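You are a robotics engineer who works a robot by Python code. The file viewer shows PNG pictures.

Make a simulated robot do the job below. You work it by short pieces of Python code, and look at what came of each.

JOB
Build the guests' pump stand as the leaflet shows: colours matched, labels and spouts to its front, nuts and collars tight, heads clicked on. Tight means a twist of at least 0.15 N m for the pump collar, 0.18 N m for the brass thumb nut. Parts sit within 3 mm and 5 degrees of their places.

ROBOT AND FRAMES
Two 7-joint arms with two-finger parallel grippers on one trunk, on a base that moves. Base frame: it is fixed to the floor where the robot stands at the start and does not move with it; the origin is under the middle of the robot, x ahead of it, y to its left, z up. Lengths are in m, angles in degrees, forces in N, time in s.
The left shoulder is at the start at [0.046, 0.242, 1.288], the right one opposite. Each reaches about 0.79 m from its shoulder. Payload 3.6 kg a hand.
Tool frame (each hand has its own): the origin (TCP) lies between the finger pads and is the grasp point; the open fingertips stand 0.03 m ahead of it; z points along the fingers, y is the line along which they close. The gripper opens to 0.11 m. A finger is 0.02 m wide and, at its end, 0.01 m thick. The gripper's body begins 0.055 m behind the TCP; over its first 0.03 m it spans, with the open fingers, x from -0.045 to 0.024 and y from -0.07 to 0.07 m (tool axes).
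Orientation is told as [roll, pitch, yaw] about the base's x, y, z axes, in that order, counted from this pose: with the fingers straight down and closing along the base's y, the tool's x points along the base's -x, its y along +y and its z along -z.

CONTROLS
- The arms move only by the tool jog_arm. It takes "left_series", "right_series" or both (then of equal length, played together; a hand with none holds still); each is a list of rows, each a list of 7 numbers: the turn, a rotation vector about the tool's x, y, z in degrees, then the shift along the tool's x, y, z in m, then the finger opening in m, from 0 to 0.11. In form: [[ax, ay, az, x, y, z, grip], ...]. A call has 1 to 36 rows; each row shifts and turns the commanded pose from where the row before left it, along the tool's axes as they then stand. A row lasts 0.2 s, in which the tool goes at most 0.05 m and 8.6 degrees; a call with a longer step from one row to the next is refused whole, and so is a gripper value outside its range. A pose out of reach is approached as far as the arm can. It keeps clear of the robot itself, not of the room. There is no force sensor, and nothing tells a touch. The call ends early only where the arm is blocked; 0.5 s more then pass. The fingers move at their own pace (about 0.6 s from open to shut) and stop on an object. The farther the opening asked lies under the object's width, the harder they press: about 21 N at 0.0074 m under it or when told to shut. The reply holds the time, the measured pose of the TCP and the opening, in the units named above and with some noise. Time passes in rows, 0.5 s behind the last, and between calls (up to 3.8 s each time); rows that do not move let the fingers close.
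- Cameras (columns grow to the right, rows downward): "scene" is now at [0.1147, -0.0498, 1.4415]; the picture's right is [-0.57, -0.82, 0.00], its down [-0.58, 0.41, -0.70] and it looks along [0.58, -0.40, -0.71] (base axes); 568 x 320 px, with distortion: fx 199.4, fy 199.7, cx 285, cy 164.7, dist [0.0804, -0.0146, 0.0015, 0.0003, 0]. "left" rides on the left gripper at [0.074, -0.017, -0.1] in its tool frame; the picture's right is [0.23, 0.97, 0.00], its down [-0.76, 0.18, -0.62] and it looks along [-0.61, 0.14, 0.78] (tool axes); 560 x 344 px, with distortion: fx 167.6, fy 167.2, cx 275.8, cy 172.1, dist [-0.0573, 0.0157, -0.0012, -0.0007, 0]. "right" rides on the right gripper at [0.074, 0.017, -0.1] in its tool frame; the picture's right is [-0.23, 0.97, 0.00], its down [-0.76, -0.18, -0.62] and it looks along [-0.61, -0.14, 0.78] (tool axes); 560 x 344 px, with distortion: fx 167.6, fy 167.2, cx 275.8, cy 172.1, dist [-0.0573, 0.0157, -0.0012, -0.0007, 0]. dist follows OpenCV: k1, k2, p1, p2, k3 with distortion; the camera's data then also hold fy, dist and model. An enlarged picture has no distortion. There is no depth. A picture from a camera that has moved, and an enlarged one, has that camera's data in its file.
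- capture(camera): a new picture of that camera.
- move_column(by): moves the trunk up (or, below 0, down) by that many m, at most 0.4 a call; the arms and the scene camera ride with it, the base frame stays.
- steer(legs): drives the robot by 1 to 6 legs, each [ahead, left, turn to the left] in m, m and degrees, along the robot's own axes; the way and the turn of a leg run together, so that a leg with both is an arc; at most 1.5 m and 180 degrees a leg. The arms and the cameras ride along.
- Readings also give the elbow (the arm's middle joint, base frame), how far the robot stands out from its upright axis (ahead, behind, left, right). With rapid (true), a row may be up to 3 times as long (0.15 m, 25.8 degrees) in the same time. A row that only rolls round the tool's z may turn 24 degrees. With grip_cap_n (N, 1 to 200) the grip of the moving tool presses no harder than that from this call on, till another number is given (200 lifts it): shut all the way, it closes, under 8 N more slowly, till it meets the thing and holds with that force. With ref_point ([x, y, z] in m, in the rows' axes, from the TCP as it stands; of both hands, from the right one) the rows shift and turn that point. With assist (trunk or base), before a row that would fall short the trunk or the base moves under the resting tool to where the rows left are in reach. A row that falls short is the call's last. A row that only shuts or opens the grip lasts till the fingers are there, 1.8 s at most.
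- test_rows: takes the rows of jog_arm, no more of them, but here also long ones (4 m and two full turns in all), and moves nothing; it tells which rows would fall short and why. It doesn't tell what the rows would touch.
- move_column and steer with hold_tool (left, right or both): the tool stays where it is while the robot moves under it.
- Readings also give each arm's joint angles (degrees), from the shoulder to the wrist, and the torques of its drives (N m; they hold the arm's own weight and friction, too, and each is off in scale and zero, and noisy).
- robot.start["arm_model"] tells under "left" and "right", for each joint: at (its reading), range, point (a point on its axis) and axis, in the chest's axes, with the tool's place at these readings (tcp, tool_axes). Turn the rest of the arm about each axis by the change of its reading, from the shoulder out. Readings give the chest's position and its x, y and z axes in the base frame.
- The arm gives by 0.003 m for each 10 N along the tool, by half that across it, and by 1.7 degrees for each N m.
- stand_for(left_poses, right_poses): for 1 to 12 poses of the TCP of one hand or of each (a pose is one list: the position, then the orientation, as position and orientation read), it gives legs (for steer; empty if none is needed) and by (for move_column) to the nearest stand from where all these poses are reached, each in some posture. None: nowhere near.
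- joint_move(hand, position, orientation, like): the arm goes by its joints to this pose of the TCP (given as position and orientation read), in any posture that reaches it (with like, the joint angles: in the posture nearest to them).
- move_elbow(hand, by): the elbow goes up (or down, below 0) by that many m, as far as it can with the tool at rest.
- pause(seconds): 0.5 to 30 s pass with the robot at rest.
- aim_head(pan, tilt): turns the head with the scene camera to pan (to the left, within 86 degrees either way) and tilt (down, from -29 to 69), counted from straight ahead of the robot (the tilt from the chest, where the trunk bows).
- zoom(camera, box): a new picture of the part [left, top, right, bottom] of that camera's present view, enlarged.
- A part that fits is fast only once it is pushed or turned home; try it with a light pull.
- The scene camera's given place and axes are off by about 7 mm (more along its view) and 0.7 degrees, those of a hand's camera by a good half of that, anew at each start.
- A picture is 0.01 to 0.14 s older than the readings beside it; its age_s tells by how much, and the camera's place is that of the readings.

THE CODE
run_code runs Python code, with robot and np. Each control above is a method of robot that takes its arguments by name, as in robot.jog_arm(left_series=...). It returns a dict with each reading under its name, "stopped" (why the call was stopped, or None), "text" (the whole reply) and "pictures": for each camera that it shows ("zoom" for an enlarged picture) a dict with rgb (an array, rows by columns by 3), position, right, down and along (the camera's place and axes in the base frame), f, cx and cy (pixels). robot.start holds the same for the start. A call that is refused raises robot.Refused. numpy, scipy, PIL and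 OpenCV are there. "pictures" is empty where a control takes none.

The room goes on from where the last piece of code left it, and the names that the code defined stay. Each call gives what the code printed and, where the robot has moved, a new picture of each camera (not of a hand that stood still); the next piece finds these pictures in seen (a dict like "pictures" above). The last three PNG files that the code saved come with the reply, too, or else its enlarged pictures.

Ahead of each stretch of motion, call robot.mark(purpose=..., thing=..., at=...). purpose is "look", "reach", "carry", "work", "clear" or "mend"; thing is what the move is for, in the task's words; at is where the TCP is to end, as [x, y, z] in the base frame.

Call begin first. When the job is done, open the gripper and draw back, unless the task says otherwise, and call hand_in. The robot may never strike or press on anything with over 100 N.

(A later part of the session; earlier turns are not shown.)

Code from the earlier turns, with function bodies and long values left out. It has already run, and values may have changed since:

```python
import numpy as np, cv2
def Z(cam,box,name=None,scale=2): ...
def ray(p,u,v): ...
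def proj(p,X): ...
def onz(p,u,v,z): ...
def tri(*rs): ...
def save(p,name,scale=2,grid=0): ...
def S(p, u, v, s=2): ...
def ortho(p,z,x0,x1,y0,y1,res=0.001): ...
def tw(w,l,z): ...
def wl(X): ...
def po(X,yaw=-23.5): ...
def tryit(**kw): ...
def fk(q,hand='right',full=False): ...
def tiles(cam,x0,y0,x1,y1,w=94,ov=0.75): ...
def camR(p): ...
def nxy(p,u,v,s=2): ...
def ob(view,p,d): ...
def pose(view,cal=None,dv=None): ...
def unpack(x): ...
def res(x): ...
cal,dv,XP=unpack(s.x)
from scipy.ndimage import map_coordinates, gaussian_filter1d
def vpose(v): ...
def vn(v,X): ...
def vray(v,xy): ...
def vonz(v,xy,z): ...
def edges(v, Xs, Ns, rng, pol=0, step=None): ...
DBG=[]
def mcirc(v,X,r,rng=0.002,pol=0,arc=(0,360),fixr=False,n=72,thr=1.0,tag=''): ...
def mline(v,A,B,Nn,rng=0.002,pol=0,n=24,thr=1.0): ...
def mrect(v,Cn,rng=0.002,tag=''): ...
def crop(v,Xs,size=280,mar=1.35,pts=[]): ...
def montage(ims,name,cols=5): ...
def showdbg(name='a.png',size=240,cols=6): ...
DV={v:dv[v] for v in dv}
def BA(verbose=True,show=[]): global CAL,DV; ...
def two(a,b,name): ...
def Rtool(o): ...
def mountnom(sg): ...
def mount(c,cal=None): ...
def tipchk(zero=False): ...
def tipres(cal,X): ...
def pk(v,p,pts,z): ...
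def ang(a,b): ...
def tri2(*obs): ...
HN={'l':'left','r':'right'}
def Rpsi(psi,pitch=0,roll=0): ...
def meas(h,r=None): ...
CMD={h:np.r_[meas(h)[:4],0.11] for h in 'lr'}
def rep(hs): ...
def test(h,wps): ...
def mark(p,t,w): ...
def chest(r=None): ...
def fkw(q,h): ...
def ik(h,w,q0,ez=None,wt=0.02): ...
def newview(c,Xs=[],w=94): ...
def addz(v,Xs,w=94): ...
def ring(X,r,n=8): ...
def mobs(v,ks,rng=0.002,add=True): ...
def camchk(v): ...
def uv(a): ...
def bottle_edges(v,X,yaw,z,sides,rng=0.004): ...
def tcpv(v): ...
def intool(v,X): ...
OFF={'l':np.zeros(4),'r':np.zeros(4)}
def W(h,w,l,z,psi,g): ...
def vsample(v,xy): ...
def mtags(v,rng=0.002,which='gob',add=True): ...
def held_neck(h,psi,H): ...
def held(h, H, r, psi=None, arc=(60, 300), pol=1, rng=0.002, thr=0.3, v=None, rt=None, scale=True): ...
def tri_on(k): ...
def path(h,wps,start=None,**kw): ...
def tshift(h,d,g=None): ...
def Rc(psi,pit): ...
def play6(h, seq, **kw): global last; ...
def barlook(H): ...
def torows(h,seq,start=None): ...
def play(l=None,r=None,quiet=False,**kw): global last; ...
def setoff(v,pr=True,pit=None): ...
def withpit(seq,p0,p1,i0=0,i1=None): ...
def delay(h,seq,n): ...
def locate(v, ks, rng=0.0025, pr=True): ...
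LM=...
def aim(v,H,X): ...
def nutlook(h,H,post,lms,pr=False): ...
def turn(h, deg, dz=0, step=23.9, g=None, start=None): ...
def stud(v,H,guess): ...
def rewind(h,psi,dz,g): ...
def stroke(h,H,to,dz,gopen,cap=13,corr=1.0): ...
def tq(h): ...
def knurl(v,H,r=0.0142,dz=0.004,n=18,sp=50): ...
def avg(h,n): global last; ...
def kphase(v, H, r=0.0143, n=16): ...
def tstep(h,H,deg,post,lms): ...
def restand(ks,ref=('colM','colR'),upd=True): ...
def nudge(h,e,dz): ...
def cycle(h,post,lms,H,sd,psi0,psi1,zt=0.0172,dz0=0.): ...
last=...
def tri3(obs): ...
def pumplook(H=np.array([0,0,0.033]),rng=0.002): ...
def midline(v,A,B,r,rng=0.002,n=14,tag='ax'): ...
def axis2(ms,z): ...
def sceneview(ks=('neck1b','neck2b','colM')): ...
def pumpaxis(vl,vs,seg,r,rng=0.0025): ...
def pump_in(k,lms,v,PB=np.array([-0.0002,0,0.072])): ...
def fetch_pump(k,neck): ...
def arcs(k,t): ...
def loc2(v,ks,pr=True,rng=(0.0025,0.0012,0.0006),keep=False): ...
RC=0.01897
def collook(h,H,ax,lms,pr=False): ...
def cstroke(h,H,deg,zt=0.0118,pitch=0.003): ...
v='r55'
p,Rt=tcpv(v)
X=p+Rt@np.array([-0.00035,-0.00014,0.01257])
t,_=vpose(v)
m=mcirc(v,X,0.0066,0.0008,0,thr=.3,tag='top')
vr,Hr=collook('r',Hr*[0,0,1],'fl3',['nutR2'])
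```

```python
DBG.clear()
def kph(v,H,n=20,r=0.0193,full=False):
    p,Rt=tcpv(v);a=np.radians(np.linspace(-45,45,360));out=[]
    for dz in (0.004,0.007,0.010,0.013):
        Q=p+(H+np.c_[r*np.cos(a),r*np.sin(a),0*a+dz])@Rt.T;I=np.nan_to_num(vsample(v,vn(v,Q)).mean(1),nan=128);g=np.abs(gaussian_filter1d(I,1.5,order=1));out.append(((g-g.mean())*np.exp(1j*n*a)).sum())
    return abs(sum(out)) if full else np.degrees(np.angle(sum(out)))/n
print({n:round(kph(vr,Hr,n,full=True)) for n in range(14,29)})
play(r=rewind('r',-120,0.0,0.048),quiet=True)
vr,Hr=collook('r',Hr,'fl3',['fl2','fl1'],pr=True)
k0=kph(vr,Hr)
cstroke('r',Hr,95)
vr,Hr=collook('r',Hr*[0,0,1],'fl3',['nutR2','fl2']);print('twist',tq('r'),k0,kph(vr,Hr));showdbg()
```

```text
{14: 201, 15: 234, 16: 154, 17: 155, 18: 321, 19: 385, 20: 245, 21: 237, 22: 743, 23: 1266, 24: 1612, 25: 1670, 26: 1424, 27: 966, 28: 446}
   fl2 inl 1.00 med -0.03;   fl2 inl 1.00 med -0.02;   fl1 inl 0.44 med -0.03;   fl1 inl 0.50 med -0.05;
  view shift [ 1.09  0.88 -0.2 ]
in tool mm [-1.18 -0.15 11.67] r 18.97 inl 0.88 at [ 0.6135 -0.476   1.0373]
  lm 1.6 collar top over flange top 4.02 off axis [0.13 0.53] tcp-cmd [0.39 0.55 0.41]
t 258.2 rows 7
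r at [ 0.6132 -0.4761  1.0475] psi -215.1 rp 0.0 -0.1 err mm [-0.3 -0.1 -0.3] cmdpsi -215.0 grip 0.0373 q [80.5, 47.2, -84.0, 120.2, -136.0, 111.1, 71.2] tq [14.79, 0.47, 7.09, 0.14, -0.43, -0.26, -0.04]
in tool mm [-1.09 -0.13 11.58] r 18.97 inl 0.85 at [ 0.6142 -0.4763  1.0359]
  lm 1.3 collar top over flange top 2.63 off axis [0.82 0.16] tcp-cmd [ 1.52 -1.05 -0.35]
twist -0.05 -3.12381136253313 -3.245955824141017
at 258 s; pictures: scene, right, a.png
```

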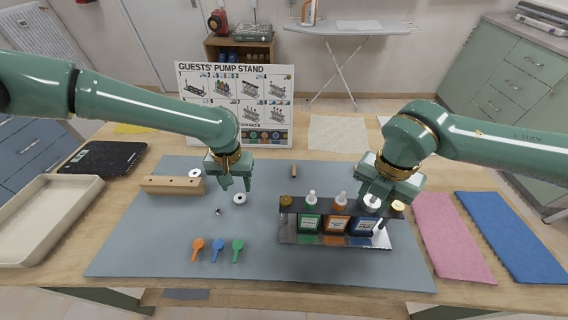

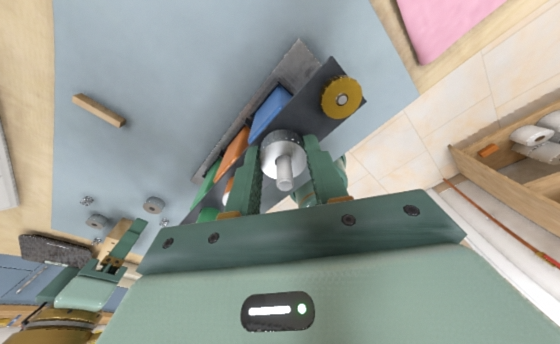

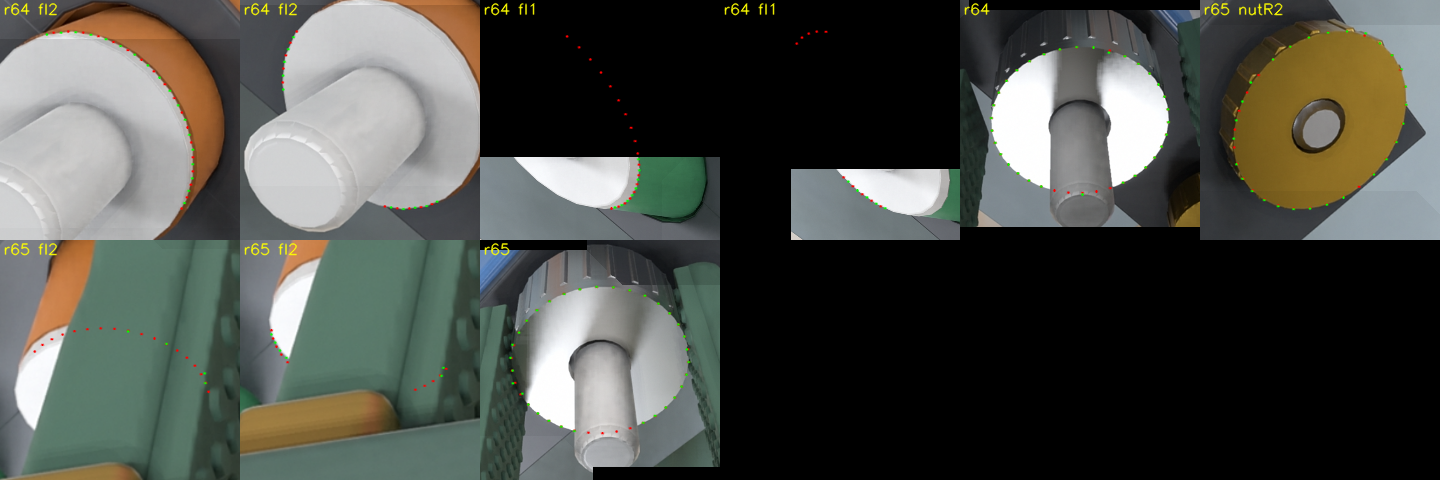

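```python
DBG.clear()
o=robot.capture(camera='right');print([k for k in o if k!='pictures'])
import io,contextlib
def cstep(h,H,deg):
    if deg:play(**{h:turn(h,deg)},quiet=True)
    v=newview(h)
    with contextlib.redirect_stdout(io.StringIO()):_,H=held(h,H,RC,arc=(0,360),pol=0,rng=0.001,thr=1,v=v);setoff(v)
    DBG.clear();print('psi %.0f twist %.2f lag %.2f width %.4f knurl %.1f'%(CMD[h][3],tq(h),OFF[h][3],last[HN[h]+'_gripper_width'],kph(v,H,24)),(H*1000).round(1));return v,H
vr,Hr=cstep('r',Hr,0)
for i in range(4):
    vr,Hr=cstep('r',Hr,20)
    if abs(tq('r'))>0.13:break
```

```text
['stopped', 'text', 'taken']
psi -215 twist -0.05 lag -0.10 width 0.0373 knurl 5.5 [-1.1 -0.1 11.6]
psi -235 twist 0.26 lag 0.05 width 0.0377 knurl 1.3 [-2.   0.  11.5]
at 259 s; pictures: scene, right, 948_zoom.png, 951_zoom.png, 952_zoom.png
```

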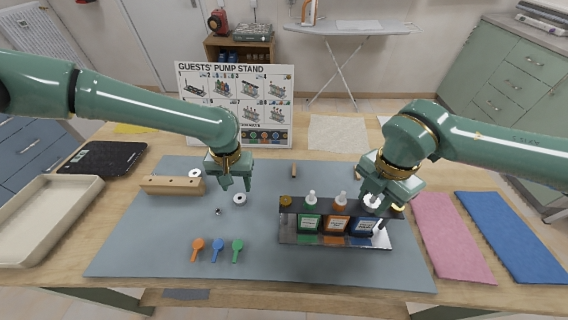

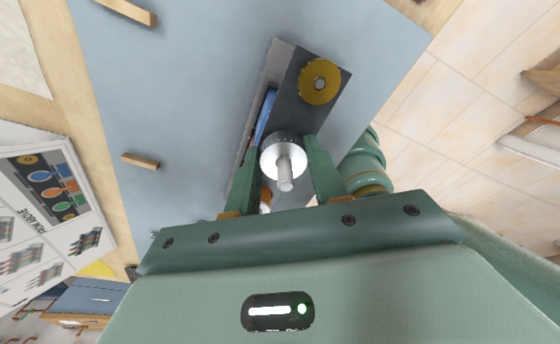

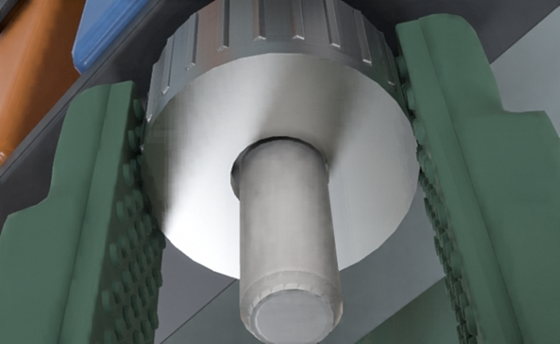

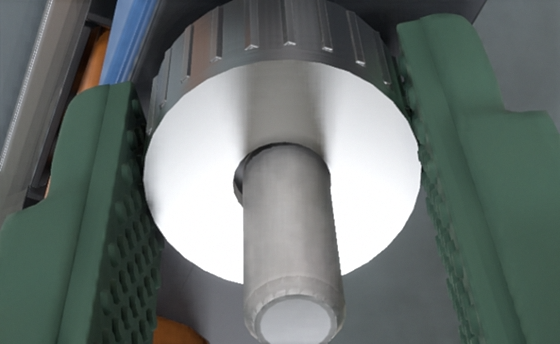

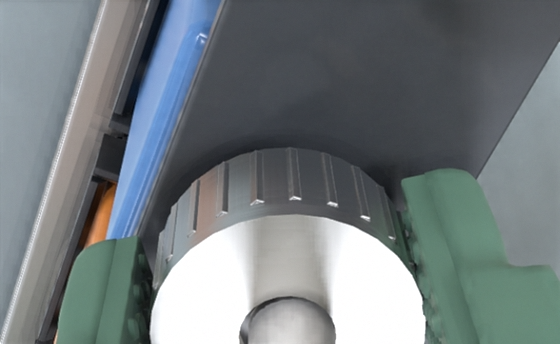

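```python
vr,Hr=cstep('r',Hr,7)
Z('scene',[330,175,420,235],'b.png')
```

```text
psi -242 twist 0.18 lag 0.29 width 0.0373 knurl -5.6 [-0.7 -0.2 11.6]
at 259 s; pictures: scene, right, b.png
```

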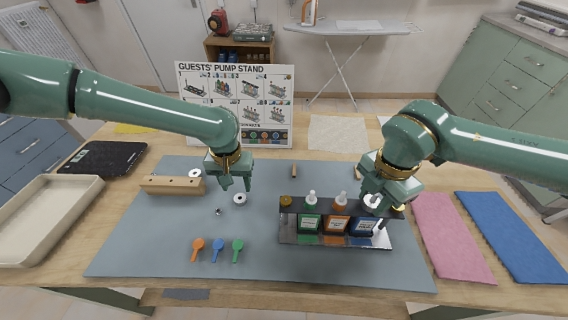

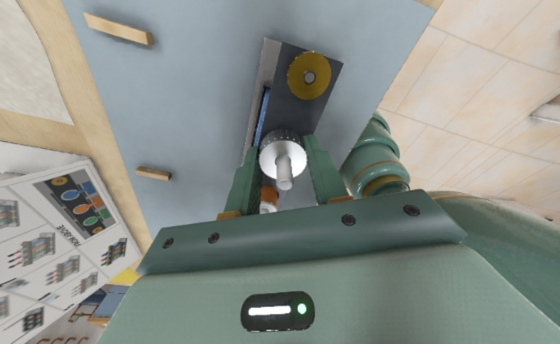

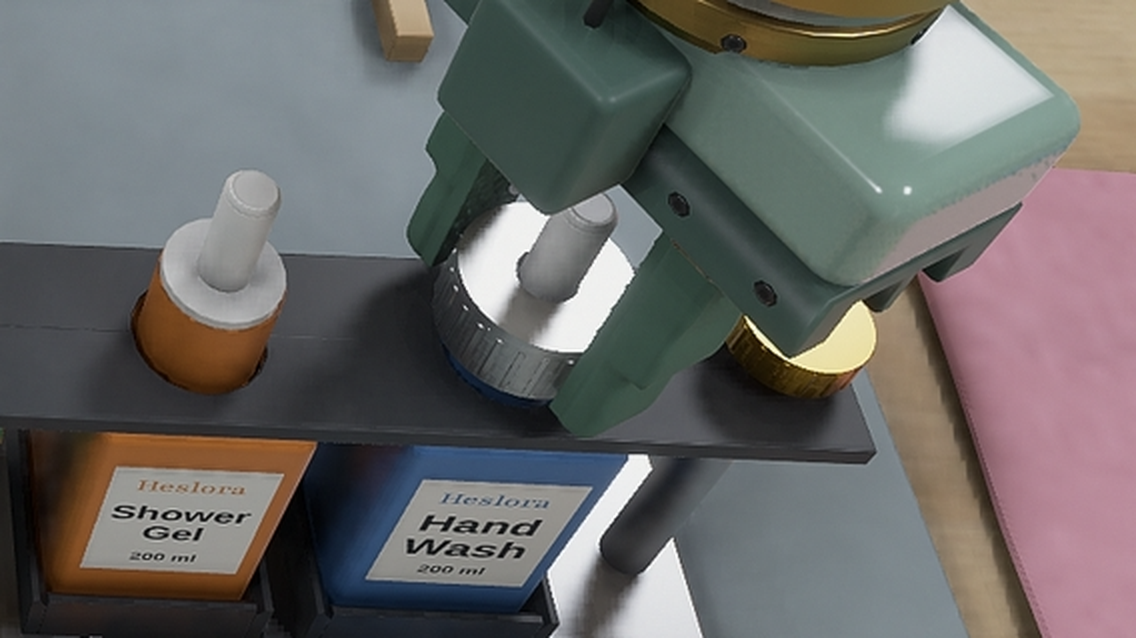

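```python
vr,Hr=cstep('r',Hr,7)
vr,Hr=cstep('r',Hr,7)
```

```text
psi -249 twist 0.06 lag -0.03 width 0.0366 knurl 2.0 [-1.  -0.1 11.5]
psi -256 twist 0.34 lag 0.75 width 0.0369 knurl -1.4 [-0.8 -0.1 11.5]
at 261 s; pictures: scene, right, 962_zoom.png, 963_zoom.png, 966_zoom.png
```

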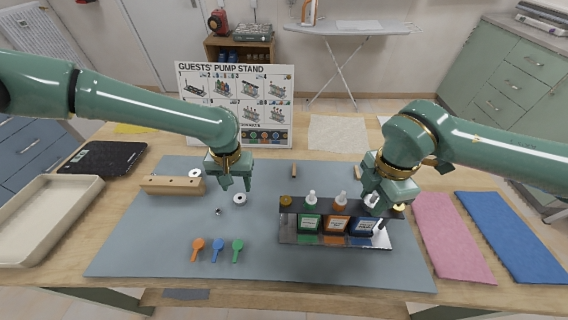

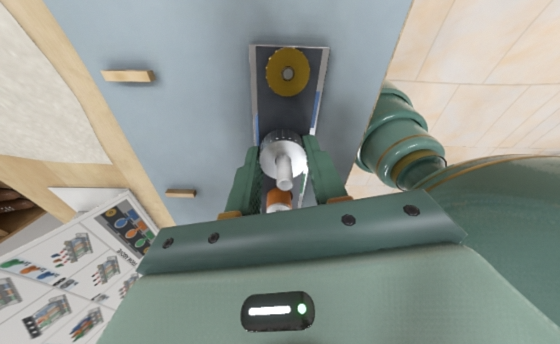

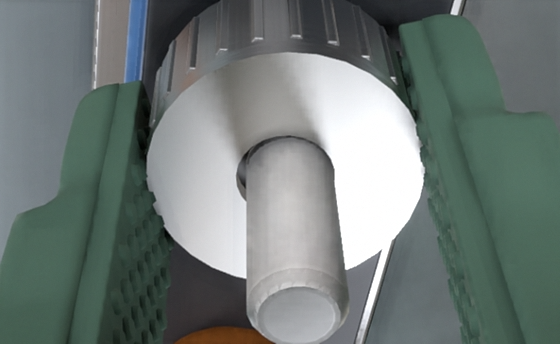

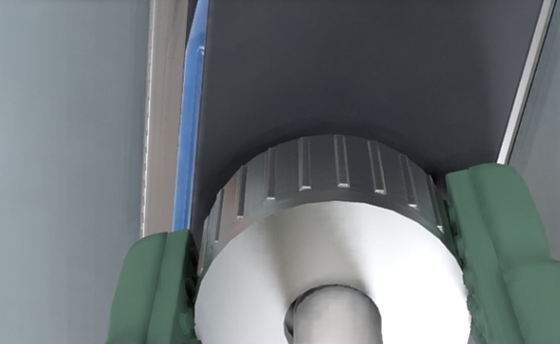

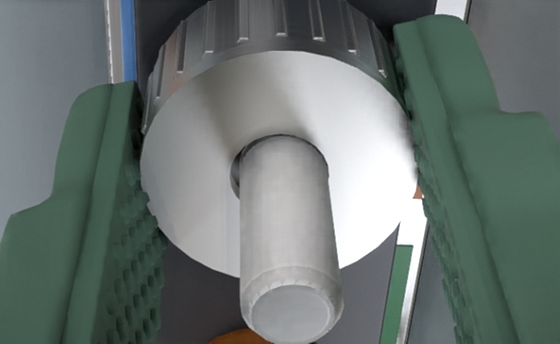

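```python
DBG.clear()
vl=newview('l');X=XP['colM'];addz(vl,ring(X,.024));m=mcirc(vl,X,RC,0.004,0,thr=.5,tag='colM');print(wl(m['X']),m['r'],m['inl'])
p,Rt=tcpv(vl);e=wl(m['X']-p);print(e*1000);setoff(vl)
assert m['inl']>.8 and np.hypot(*e[:2])<0.005
c=CMD['r'].copy();c[4]=0.05
pk=[0.58,-0.72,1.14,c[3],0.05]
mark('clear','grey collar',pk)
sr=np.vstack([[c],path('r',[[c[0],c[1],1.14,c[3],0.05],pk],start=c,blend=0.025)])
play(r=sr[:5],quiet=True) if False else None
a=CMD['l']+[e[0],e[1],e[2]+0.0118,0,0]
sl=path('l',[a],v=0.02,vend=0.008)
play(r=sr,l=delay('l',sl,max(0,len(sr)-len(sl))))
vl,Hl=held('l',np.array([0,0,0.0125]),RC,arc=(0,360),pol=0,rng=0.003,thr=1);showdbg()
Z('scene',[270,175,420,255],'b.png')
```

```text
[ 0.6847 -0.1324  0.9158] 0.01908733430972471 0.9305555555555556
[  1.2616   0.1533 -77.603 ]
l59 true-cmd mm [0.03 1.35 3.37] deg [-0.05  0.09  0.03]
t 263.8 rows 12
l at [ 0.6833 -0.134   0.9264] psi 0.2 rp 0.0 0.2 err mm [-1.3 -0.3  2.2] cmdpsi 0.0 grip 0.0540 q [95.9, 27.2, -125.4, 93.9, 107.0, -64.9, 84.4] tq [18.45, -1.34, 5.11, 0.33, -0.02, 0.29, 0.22]
r at [ 0.5798 -0.7217  1.1387] psi -256.2 rp 0.2 0.0 err mm [-0.2 -1.7 -1.3] cmdpsi -256.0 grip 0.0506 q [85.2, 86.2, -72.6, 117.1, -128.2, 121.1, 65.6] tq [7.98, 0.92, 7.06, -0.21, -0.14, 0.07, 0.03]
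in tool mm [-0.64  0.51 10.24] r 18.97 inl 0.89 at [ 0.6847 -0.1323  0.9166]
at 264 s; pictures: scene, right, left, a.png, b.png
```

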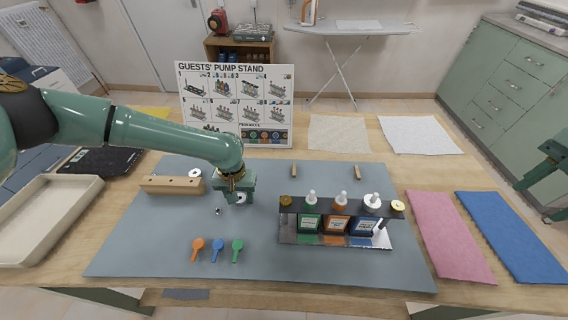

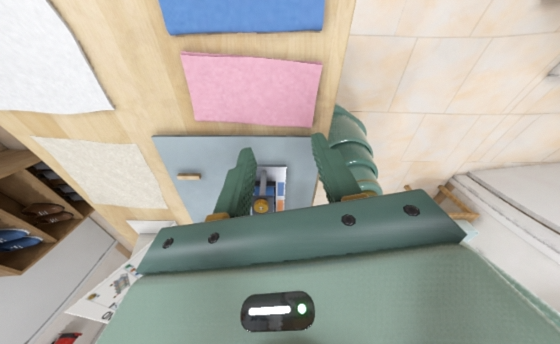

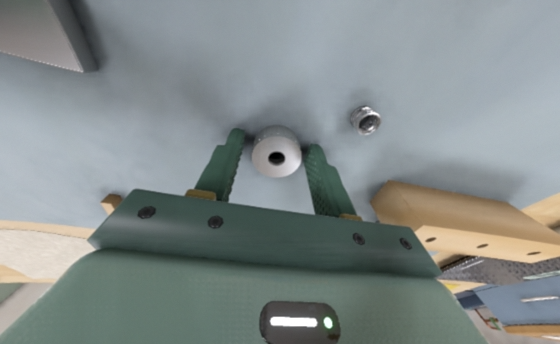

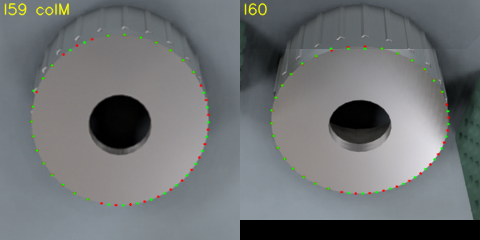

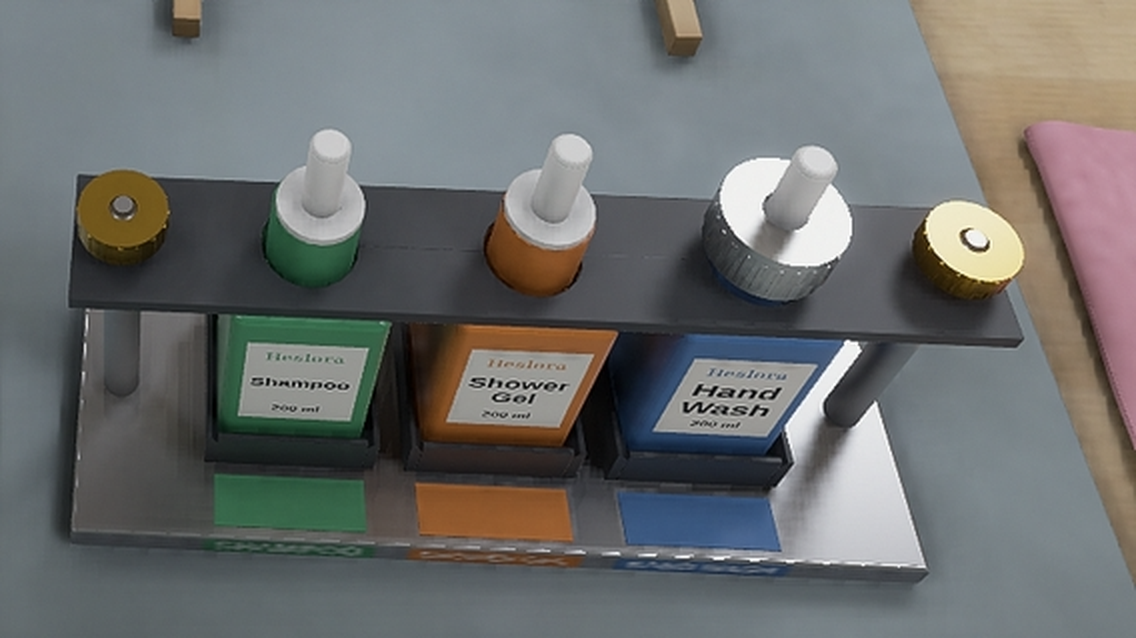

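```python
DBG.clear()
def scenereg(fl=(),col=(),upd=True):
    v=newview('s');DV[v]=DV['s11'].copy()
    for k in ('nutL2','nutR2'):
        addz(v,ring(XP[k],.018));m=mcirc(v,XP[k],0.01395,0.0012,0,thr=.5,tag=k)
        if m:
            print(k,'moved',(wl(m['X']-XP[k])*1000).round(2),'r %.2f inl %.2f'%(m['r']*1000,m['inl']))
            if upd and m['inl']>.7:XP[k]=m['X']
    for i in fl:
        k='fl%d'%i;X=XP[k]-[0,0,0.0027];addz(v,ring(X,.018));b=mcirc(v,X,0.0135,0.001,-1,thr=.5,tag=k,arc=(110,250),fixr=True)
        print(k,'moved',(wl(b['X']-X)*1000).round(2),b['inl'])
        if upd and b['inl']>.7:XP['st%d'%i]=XP['st%d'%i]+b['X']-X;XP[k]=XP[k]+b['X']-X
    for i in col:
        k='c%d'%i;X=XP.get(k,XP['fl%d'%i]+[0,0,0.003]);addz(v,ring(X,.023));b=mcirc(v,X,RC,0.0015,0,thr=.5,tag=k)
        print(k,'moved',(wl(b['X']-X)*1000).round(2),'r %.2f inl %.2f'%(b['r']*1000,b['inl']),wl(b['X']))
        if upd and b['inl']>.6:XP[k]=b['X'];LM[k]=(RC,0)
    return v
vs=scenereg((1,2),(3,));showdbg()
Z('left',[330,95,405,145],'b.png');Z('scene',[195,195,245,227],'c.png')
```

```text
nutL2 moved [0.17 0.   0.  ] r 13.97 inl 0.79
nutR2 moved [ 0.12 -0.07  0.  ] r 14.05 inl 1.00
fl1 moved [-0.02 -0.12  0.  ] 1.0
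fl2 moved [-0.02 -0.07  0.  ] 0.8611111111111112
c3 moved [0.28 0.34 0.  ] r 19.01 inl 0.93 [ 0.6137 -0.4762  1.0363]
at 264 s; pictures: a.png, b.png, c.png
```

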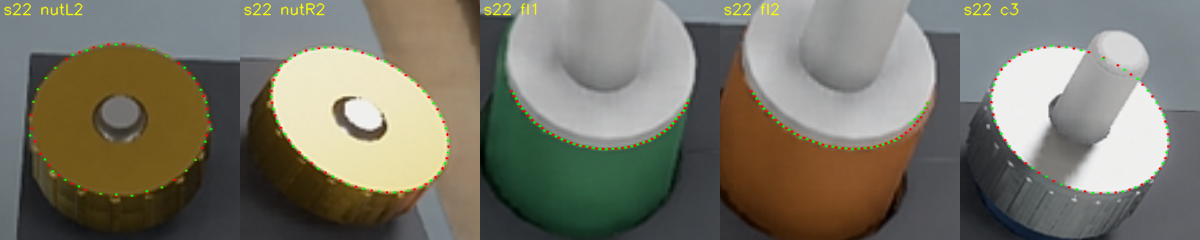

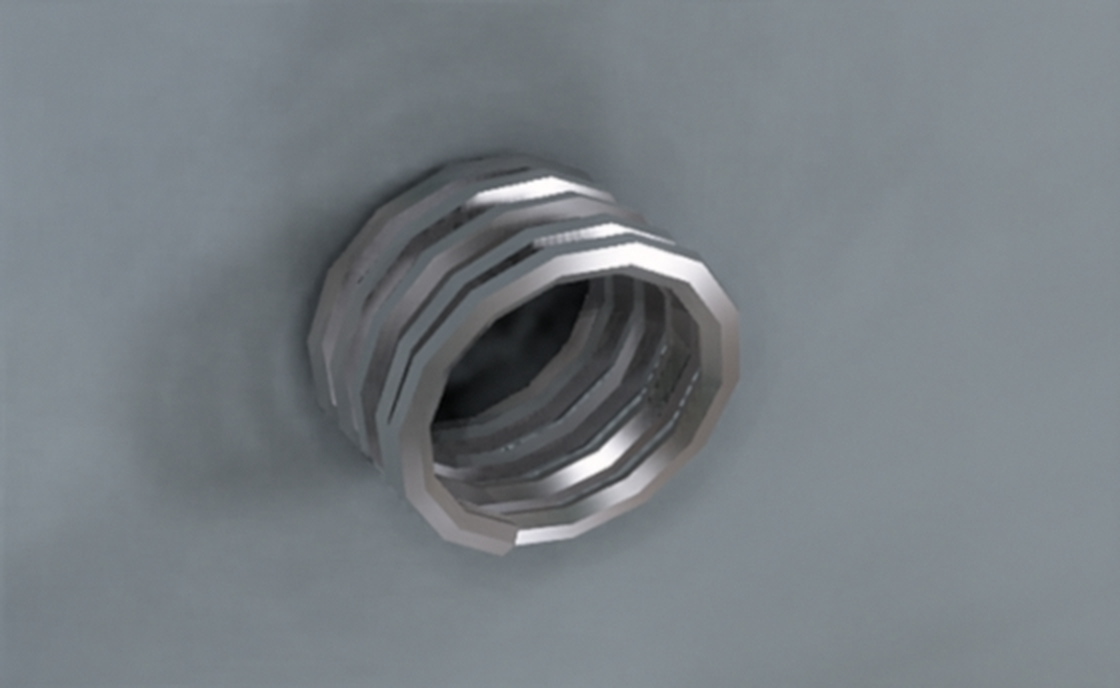

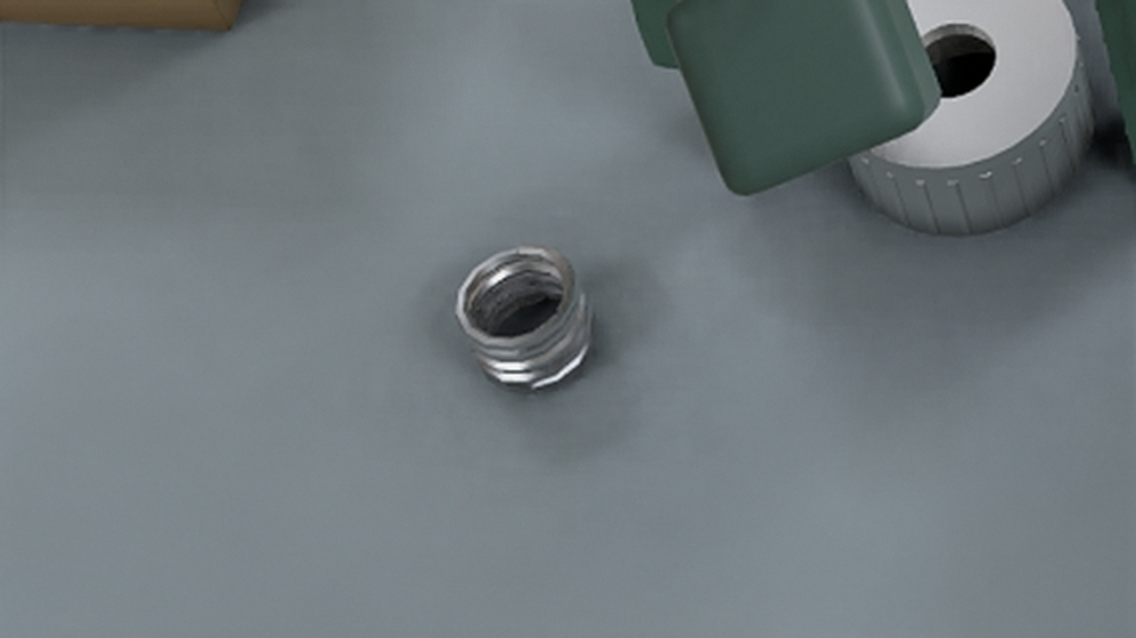

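```python
DBG.clear()
addz(vl,ring(tw(0.64,-0.075,0.91),.015));vspr=vl
def col_carry(h,H,i,lms,psi,via):
    a=tshift(h,[H[0]*.5,H[1]*.5,(H[2]-0.012)*.8]);b=a.copy();b[4]=0
    play(**{h:[a,b]},quiet=True);print(last[HN[h]+'_gripper_width'])
    assert 0.034<last[HN[h]+'_gripper_width']<0.040
    s=wl(XP['st%d'%i]);tg=[s[0]+0.0003,s[1]+0.0005,1.103,psi,0]
    mark('carry','grey collar',[s[0],s[1],1.055]);c=CMD[h]
    play(**{h:path(h,[[c[0],c[1],1.01,c[3],0]]+via+[[tg[0],tg[1],1.125,psi,0],tg],blend=[0.04]*(1+len(via))+[0.012],vend=0.008,acc=0.01)})
    v,H=collook(h,np.array([0,0,0.012]),'fl%d'%i,lms,pr=True);return v,H
s=wl(XP['st2'])
test('l',[[0.68,-0.134,1.01,0,0],[0.65,-0.25,1.13,20,0],[s[0],s[1],1.125,35,0],[s[0],s[1],1.05,35,0],[s[0],s[1],1.05,-305,0]])
vl,Hl=col_carry('l',Hl,2,['c3','fl1','nutL2','nutR2'],35,[[0.655,-0.22,1.128,20,0]]);showdbg()
```

```text
every row is in reach
0.0372
t 268.3 rows 15
l at [ 0.6148 -0.4067  1.1038] psi 35.2 rp 0.1 -0.2 err mm [ 0.6 -0.6  0.8] cmdpsi 35.0 grip 0.0372 q [116.3, -11.9, -113.4, 81.0, 140.6, -80.4, 141.2] tq [16.34, 3.08, 4.62, -3.13, 0.11, 0.16, 0.1]
   c3 inl 0.92 med -0.03;   fl1 inl 0.47 med 0.01;   fl1 inl 0.30 med -0.30;   nutL2 inl 0.57 med -0.01;   nutR2 inl 0.42 med 0.04;
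  view shift [-0.18 -1.34 -0.07]
in tool mm [-0.17  0.15 11.13] r 18.97 inl 0.82 at [ 0.6143 -0.4078  1.0928]
  lm 2.7 collar top over flange top 59.55 off axis [ 0.36 -1.24] tcp-cmd [-0.02 -2.02  0.94]
at 268 s; pictures: scene, left, a.png
```

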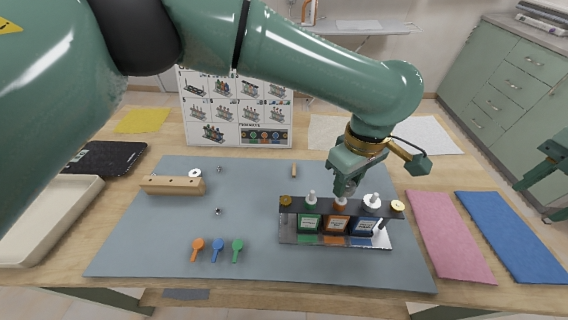

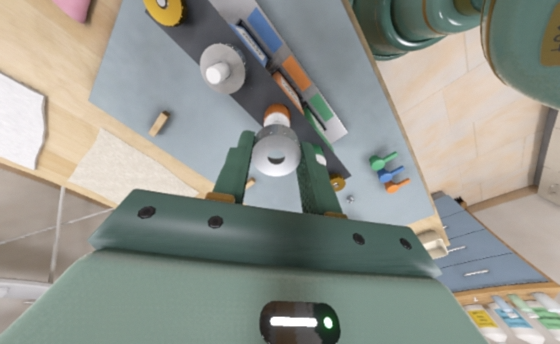

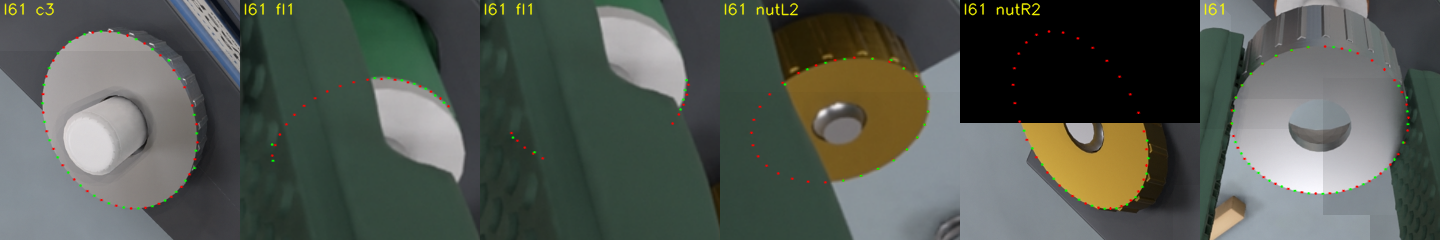

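```python
DBG.clear()
def colstate(v,H,ax):
    p,Rt=tcpv(v);return wl(p+Rt@H-XP[ax])
def col_lower(h,v,H,i,lms,dpsi=0):
    ax='fl%d'%i;e=colstate(v,H,ax)
    a=CMD[h]+[-e[0]*.8,-e[1]*.8,-(e[2]-0.0362),dpsi,0]
    play(**{h:path(h,[a],v=0.01,vend=0.005)},quiet=True)
    v,H=collook(h,H,ax,lms);e=colstate(v,H,ax)
    if np.hypot(*e[:2])>0.0016:print('too far off');return v,H,False
    c=CMD[h]+[-e[0]*.55,-e[1]*.55,0,0,0]
    play(**{h:[c+[0,0,-d,0,0] for d in (0.0015,0.0035,0.006,0.009,0.012)]},quiet=True)
    v,H2=collook(h,H,ax,lms);e=colstate(v,H2,ax)
    if abs(H2[2]-H[2])>0.001 or e[2]>0.027:print('caught');return v,H2,False
    c=CMD[h]+[-e[0]*.4,-e[1]*.4,0,0,0];D=e[2]-0.0105
    play(**{h:[c+[0,0,-D*f,0,0] for f in (.22,.44,.66,.86,1)]})
    v,H=collook(h,H2,ax,lms);return v,H,True
vl,Hl,ok=col_lower('l',vl,Hl,2,['c3','nutR2'],dpsi=22);print(ok);showdbg();Z('left',[190,90,380,220],'b.png')
```

```text
in tool mm [-0.4   0.19 11.5 ] r 18.97 inl 0.92 at [ 0.6142 -0.4063  1.0698]
  lm 1.1 collar top over flange top 36.53 off axis [0.25 0.2 ] tcp-cmd [ 0.2  -1.7   1.64]
in tool mm [-0.28  0.17 11.32] r 18.97 inl 0.90 at [ 0.6138 -0.4065  1.0565]
  lm 1.1 collar top over flange top 23.24 off axis [-0.14 -0.02] tcp-cmd [ 0.   -1.75  0.17]
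t 271.8 rows 5
l at [ 0.6135 -0.4045  1.058 ] psi 57.1 rp 0.0 0.1 err mm [-0.4  0.6  3.1] cmdpsi 57.0 grip 0.0372 q [114.6, -14.9, -120.8, 80.8, 138.8, -70.8, 159.1] tq [15.35, 3.08, 2.94, -2.79, -0.21, -0.03, 0.09]
in tool mm [-0.38  0.2  11.69] r 18.97 inl 0.82 at [ 0.6139 -0.4066  1.0449]
  lm 1.2 collar top over flange top 11.69 off axis [-0.02 -0.05] tcp-cmd [ 0.04 -1.85  1.73]
True
at 272 s; pictures: scene, left, a.png, b.png
```

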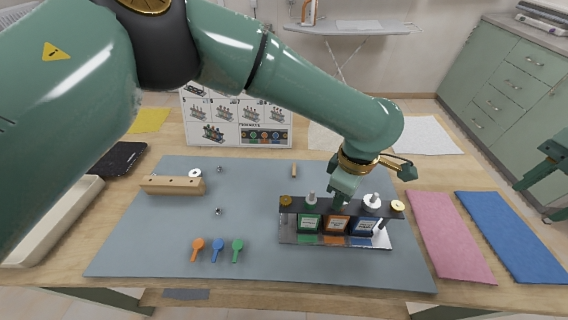

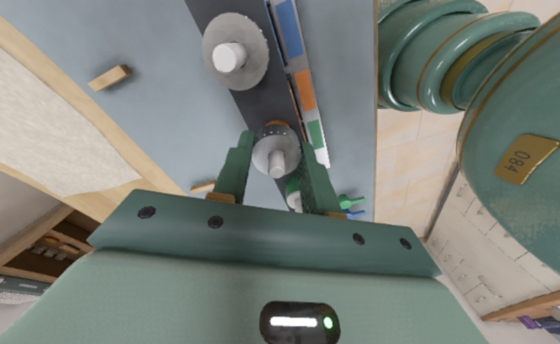

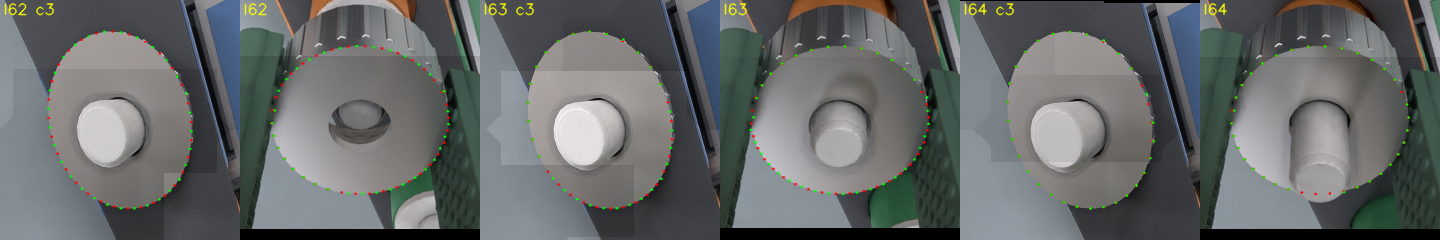

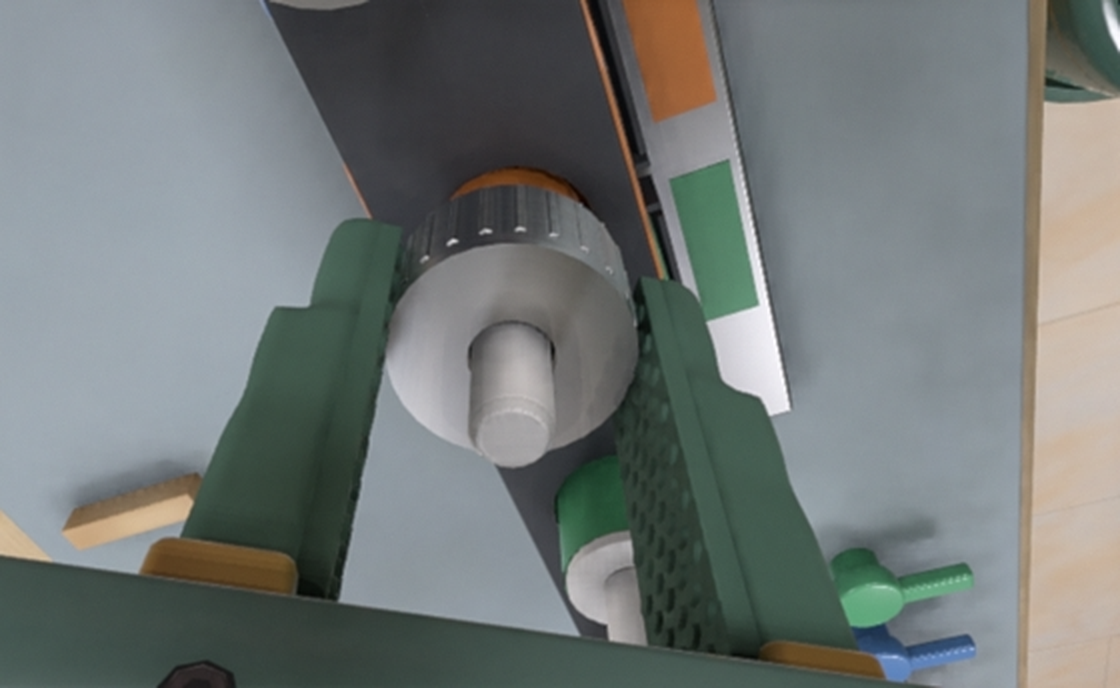

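```python
DBG.clear()
def testseq(h,s):return robot.test_rows(**{HN[h]+'_series':torows(h,np.c_[s,np.zeros(len(s))])})['text']
s=turn('l',355,dz=-0.0035);print(testseq('l',s))
mark('work','grey collar',CMD['l']+[0,0,-0.009,0,0])
play(l=s)
vl,Hl=collook('l',Hl,'fl2',['c3','nutR2']);print('twist',tq('l'));showdbg()
```

```text
every row is in reach
t 276.1 rows 19
l at [ 0.6142 -0.4055  1.0543] psi -298.0 rp -0.1 0.0 err mm [ 0.4 -0.4  2.9] cmdpsi -298.0 grip 0.0372 q [69.2, -10.4, -70.4, 80.6, 112.8, -137.7, -163.5] tq [15.83, -4.15, 3.85, 2.24, -0.16, -0.12, 0.11]
in tool mm [-0.39  0.19 11.7 ] r 18.97 inl 0.76 at [ 0.6139 -0.4064  1.042 ]
  lm 1.2 collar top over flange top 8.75 off axis [-0.01  0.08] tcp-cmd [ 0.06 -1.72  2.3 ]
twist -0.03499999999999999
at 276 s; pictures: scene, left, a.png
```

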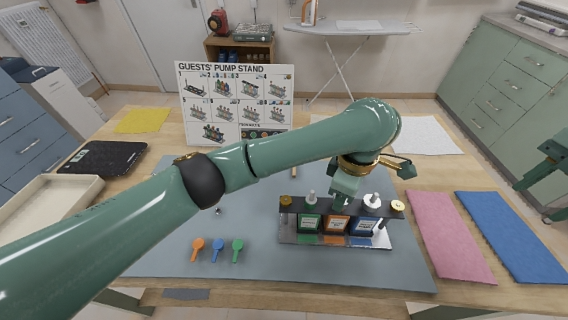

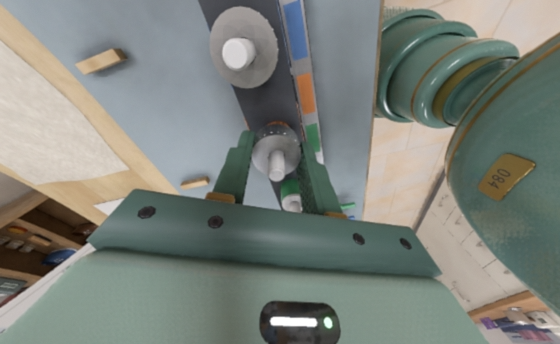

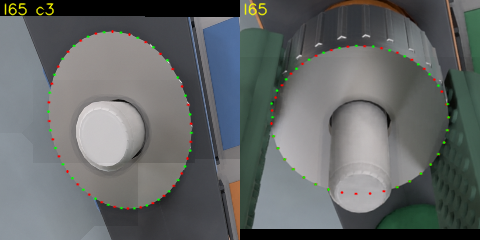

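```python
DBG.clear()
s=rewind('l',72,0.0005,0.048);print(testseq('l',s));play(l=s)
vl,Hl=collook('l',Hl,'fl2',['c3','nutR2'])
print(testseq('l',turn('l',372,dz=-0.003)))
assert np.abs(Hl[:2]).max()<0.0025
cstroke('l',Hl,372)
vl,Hl=collook('l',Hl*[0,0,1],'fl2',['c3','nutR2']);print('twist',tq('l'),last['left_elbow']);showdbg()
```

```text
every row is in reach
t 280.4 rows 18
l at [ 0.6147 -0.4049  1.0532] psi 72.5 rp 0.0 0.0 err mm [0.9 0.3 1.3] cmdpsi 72.0 grip 0.0479 q [116.6, -16.3, -123.6, 80.9, 141.3, -67.6, 172.0] tq [16.85, 2.93, 4.55, -2.87, 0.04, 0.05, 0.08]
in tool mm [-0.34  0.11 10.72] r 18.97 inl 0.86 at [ 0.6139 -0.4066  1.0424]
  lm 1.1 collar top over flange top 9.12 off axis [-0.04 -0.07] tcp-cmd [ 0.02 -1.83  1.19]
every row is in reach
t 285.1 rows 21
l at [ 0.6147 -0.4042  1.0504] psi -299.8 rp 0.2 -0.1 err mm [0.8 0.7 0.8] cmdpsi -300.0 grip 0.0366 q [68.5, -10.4, -70.1, 80.7, 112.2, -138.1, -165.3] tq [17.94, -5.55, 5.73, 3.25, -0.08, 0.06, 0.1]
in tool mm [ 0.11  0.19 11.25] r 18.97 inl 0.82 at [ 0.614  -0.4065  1.0391]
  lm 1.2 collar top over flange top 5.82 off axis [0.1  0.04] tcp-cmd [ 0.39 -1.55  0.77]
twist -0.044999999999999984 [0.4517, -0.3431, 1.1644]
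at 285 s; pictures: scene, left, a.png
```

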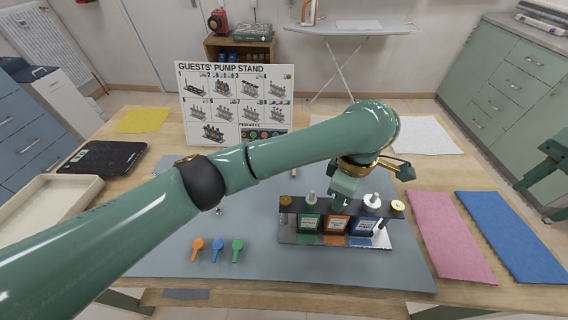

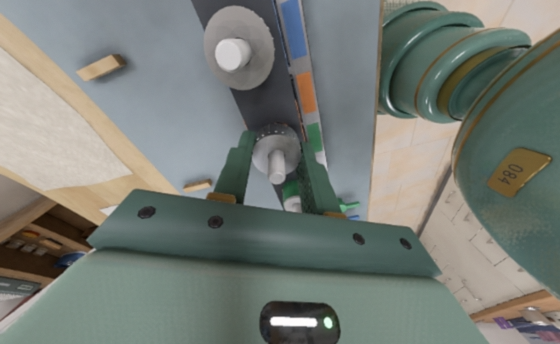

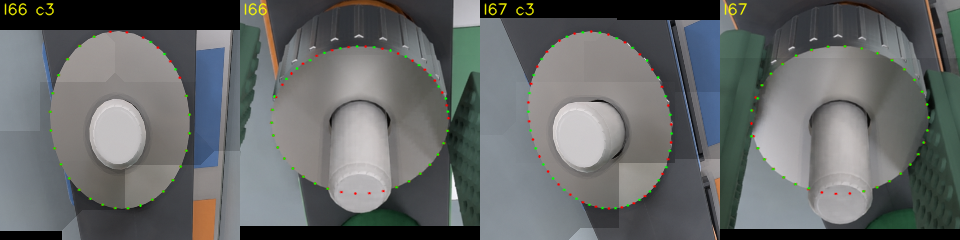

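```python
DBG.clear()
play(l=rewind('l',72,0.0,0.048),quiet=True)
vl,Hl=collook('l',Hl,'fl2',['c3'])
assert np.abs(Hl[:2]).max()<0.0025
print(testseq('l',turn('l',410,dz=-0.003)))
cstroke('l',Hl,355)
vl,Hl=collook('l',Hl*[0,0,1],'fl2',['c3']);vl,Hl=cstep('l',Hl,0)
Z('left',[190,90,380,220],'b.png')
```

```text
in tool mm [-1.43  0.27 12.3 ] r 18.97 inl 0.82 at [ 0.6139 -0.4065  1.0392]
  lm 1.2 collar top over flange top 5.91 off axis [-0.05  0.01] tcp-cmd [-0.19 -3.05  1.89]
left hand would fall short: row 20 (row 20: joint 6, 7 at its end (1 is at the shoulder); short by 0.002 m and 18.0 degrees; another posture of the arm reaches the last pose; with assist the robot looks for a place from which the rows are in reach)
t 294.0 rows 20
l at [ 0.6133 -0.4058  1.0474] psi -282.9 rp 0.0 -0.1 err mm [-0.7 -1.6  1.1] cmdpsi -283.0 grip 0.0375 q [70.1, -9.7, -72.6, 80.7, 111.8, -133.9, -150.2] tq [17.05, -4.04, 5.3, 2.76, -0.15, -0.34, -0.03]
in tool mm [-0.6   0.16 11.14] r 18.97 inl 0.75 at [ 0.6139 -0.4064  1.0363]
  lm 1.1 collar top over flange top 3.01 off axis [0.02 0.11] tcp-cmd [ 0.01 -2.81  1.14]
psi -283 twist -0.17 lag 0.03 width 0.0375 knurl -2.9 [-0.6  0.2 11.2]
at 294 s; pictures: scene, left, b.png
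```

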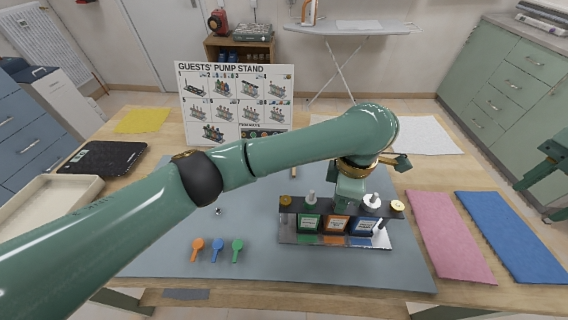

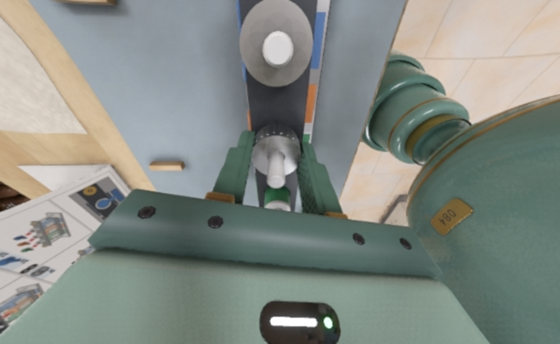

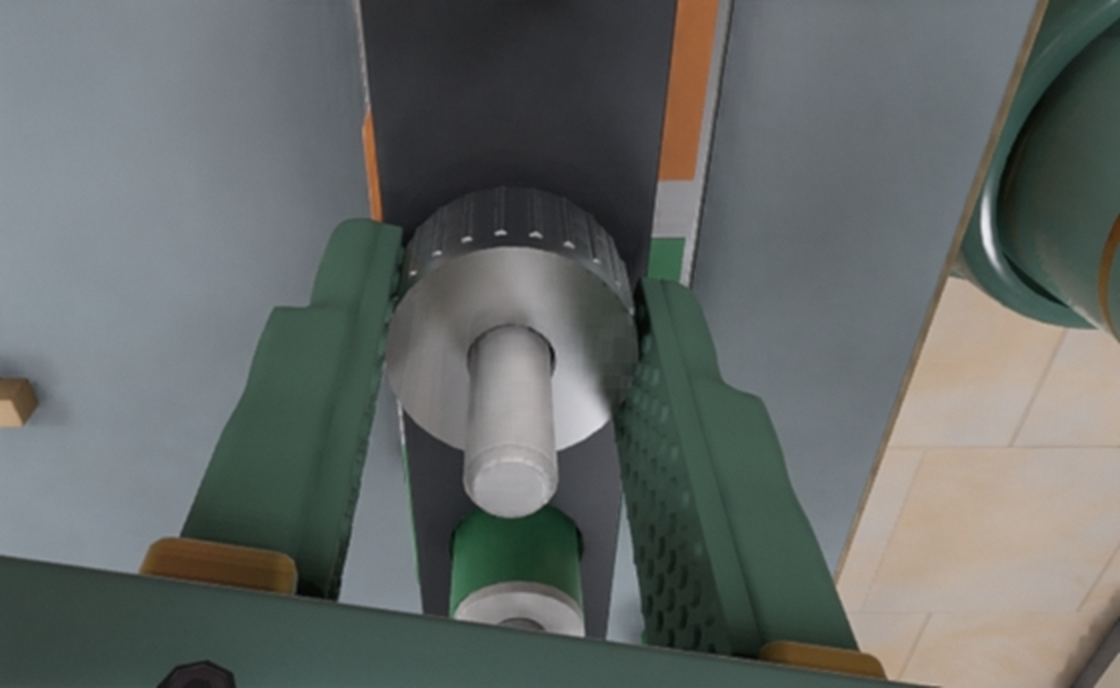

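```python
for i in range(4):
    vl,Hl=cstep('l',Hl,7)
    if abs(tq('l'))>0.33:break
rep('l');Z('left',[190,90,380,220],'b.png')
```

```text
psi -290 twist -0.26 lag 0.31 width 0.0375 knurl -3.3 [-0.6  0.2 11.1]
psi -297 twist -0.29 lag 0.44 width 0.0375 knurl 6.9 [ 0.7  0.1 11.3]
psi -304 twist -0.09 lag 0.39 width 0.0364 knurl 0.2 [ 0.6  0.2 11.4]
psi -311 twist -0.54 lag 0.84 width 0.0364 knurl -2.2 [ 0.9  0.1 11.4]
l at [ 0.6152 -0.4039  1.0484] psi -310.0 rp -0.1 -0.3 err mm [1.2 0.3 2.1] cmdpsi -311.0 grip 0.0364 q [62.7, -12.6, -64.2, 80.6, 111.3, -148.2, -171.8] tq [14.47, -7.5, 3.92, 4.26, 0.67, 0.22, -0.39]
at 296 s; pictures: scene, left, b.png
```

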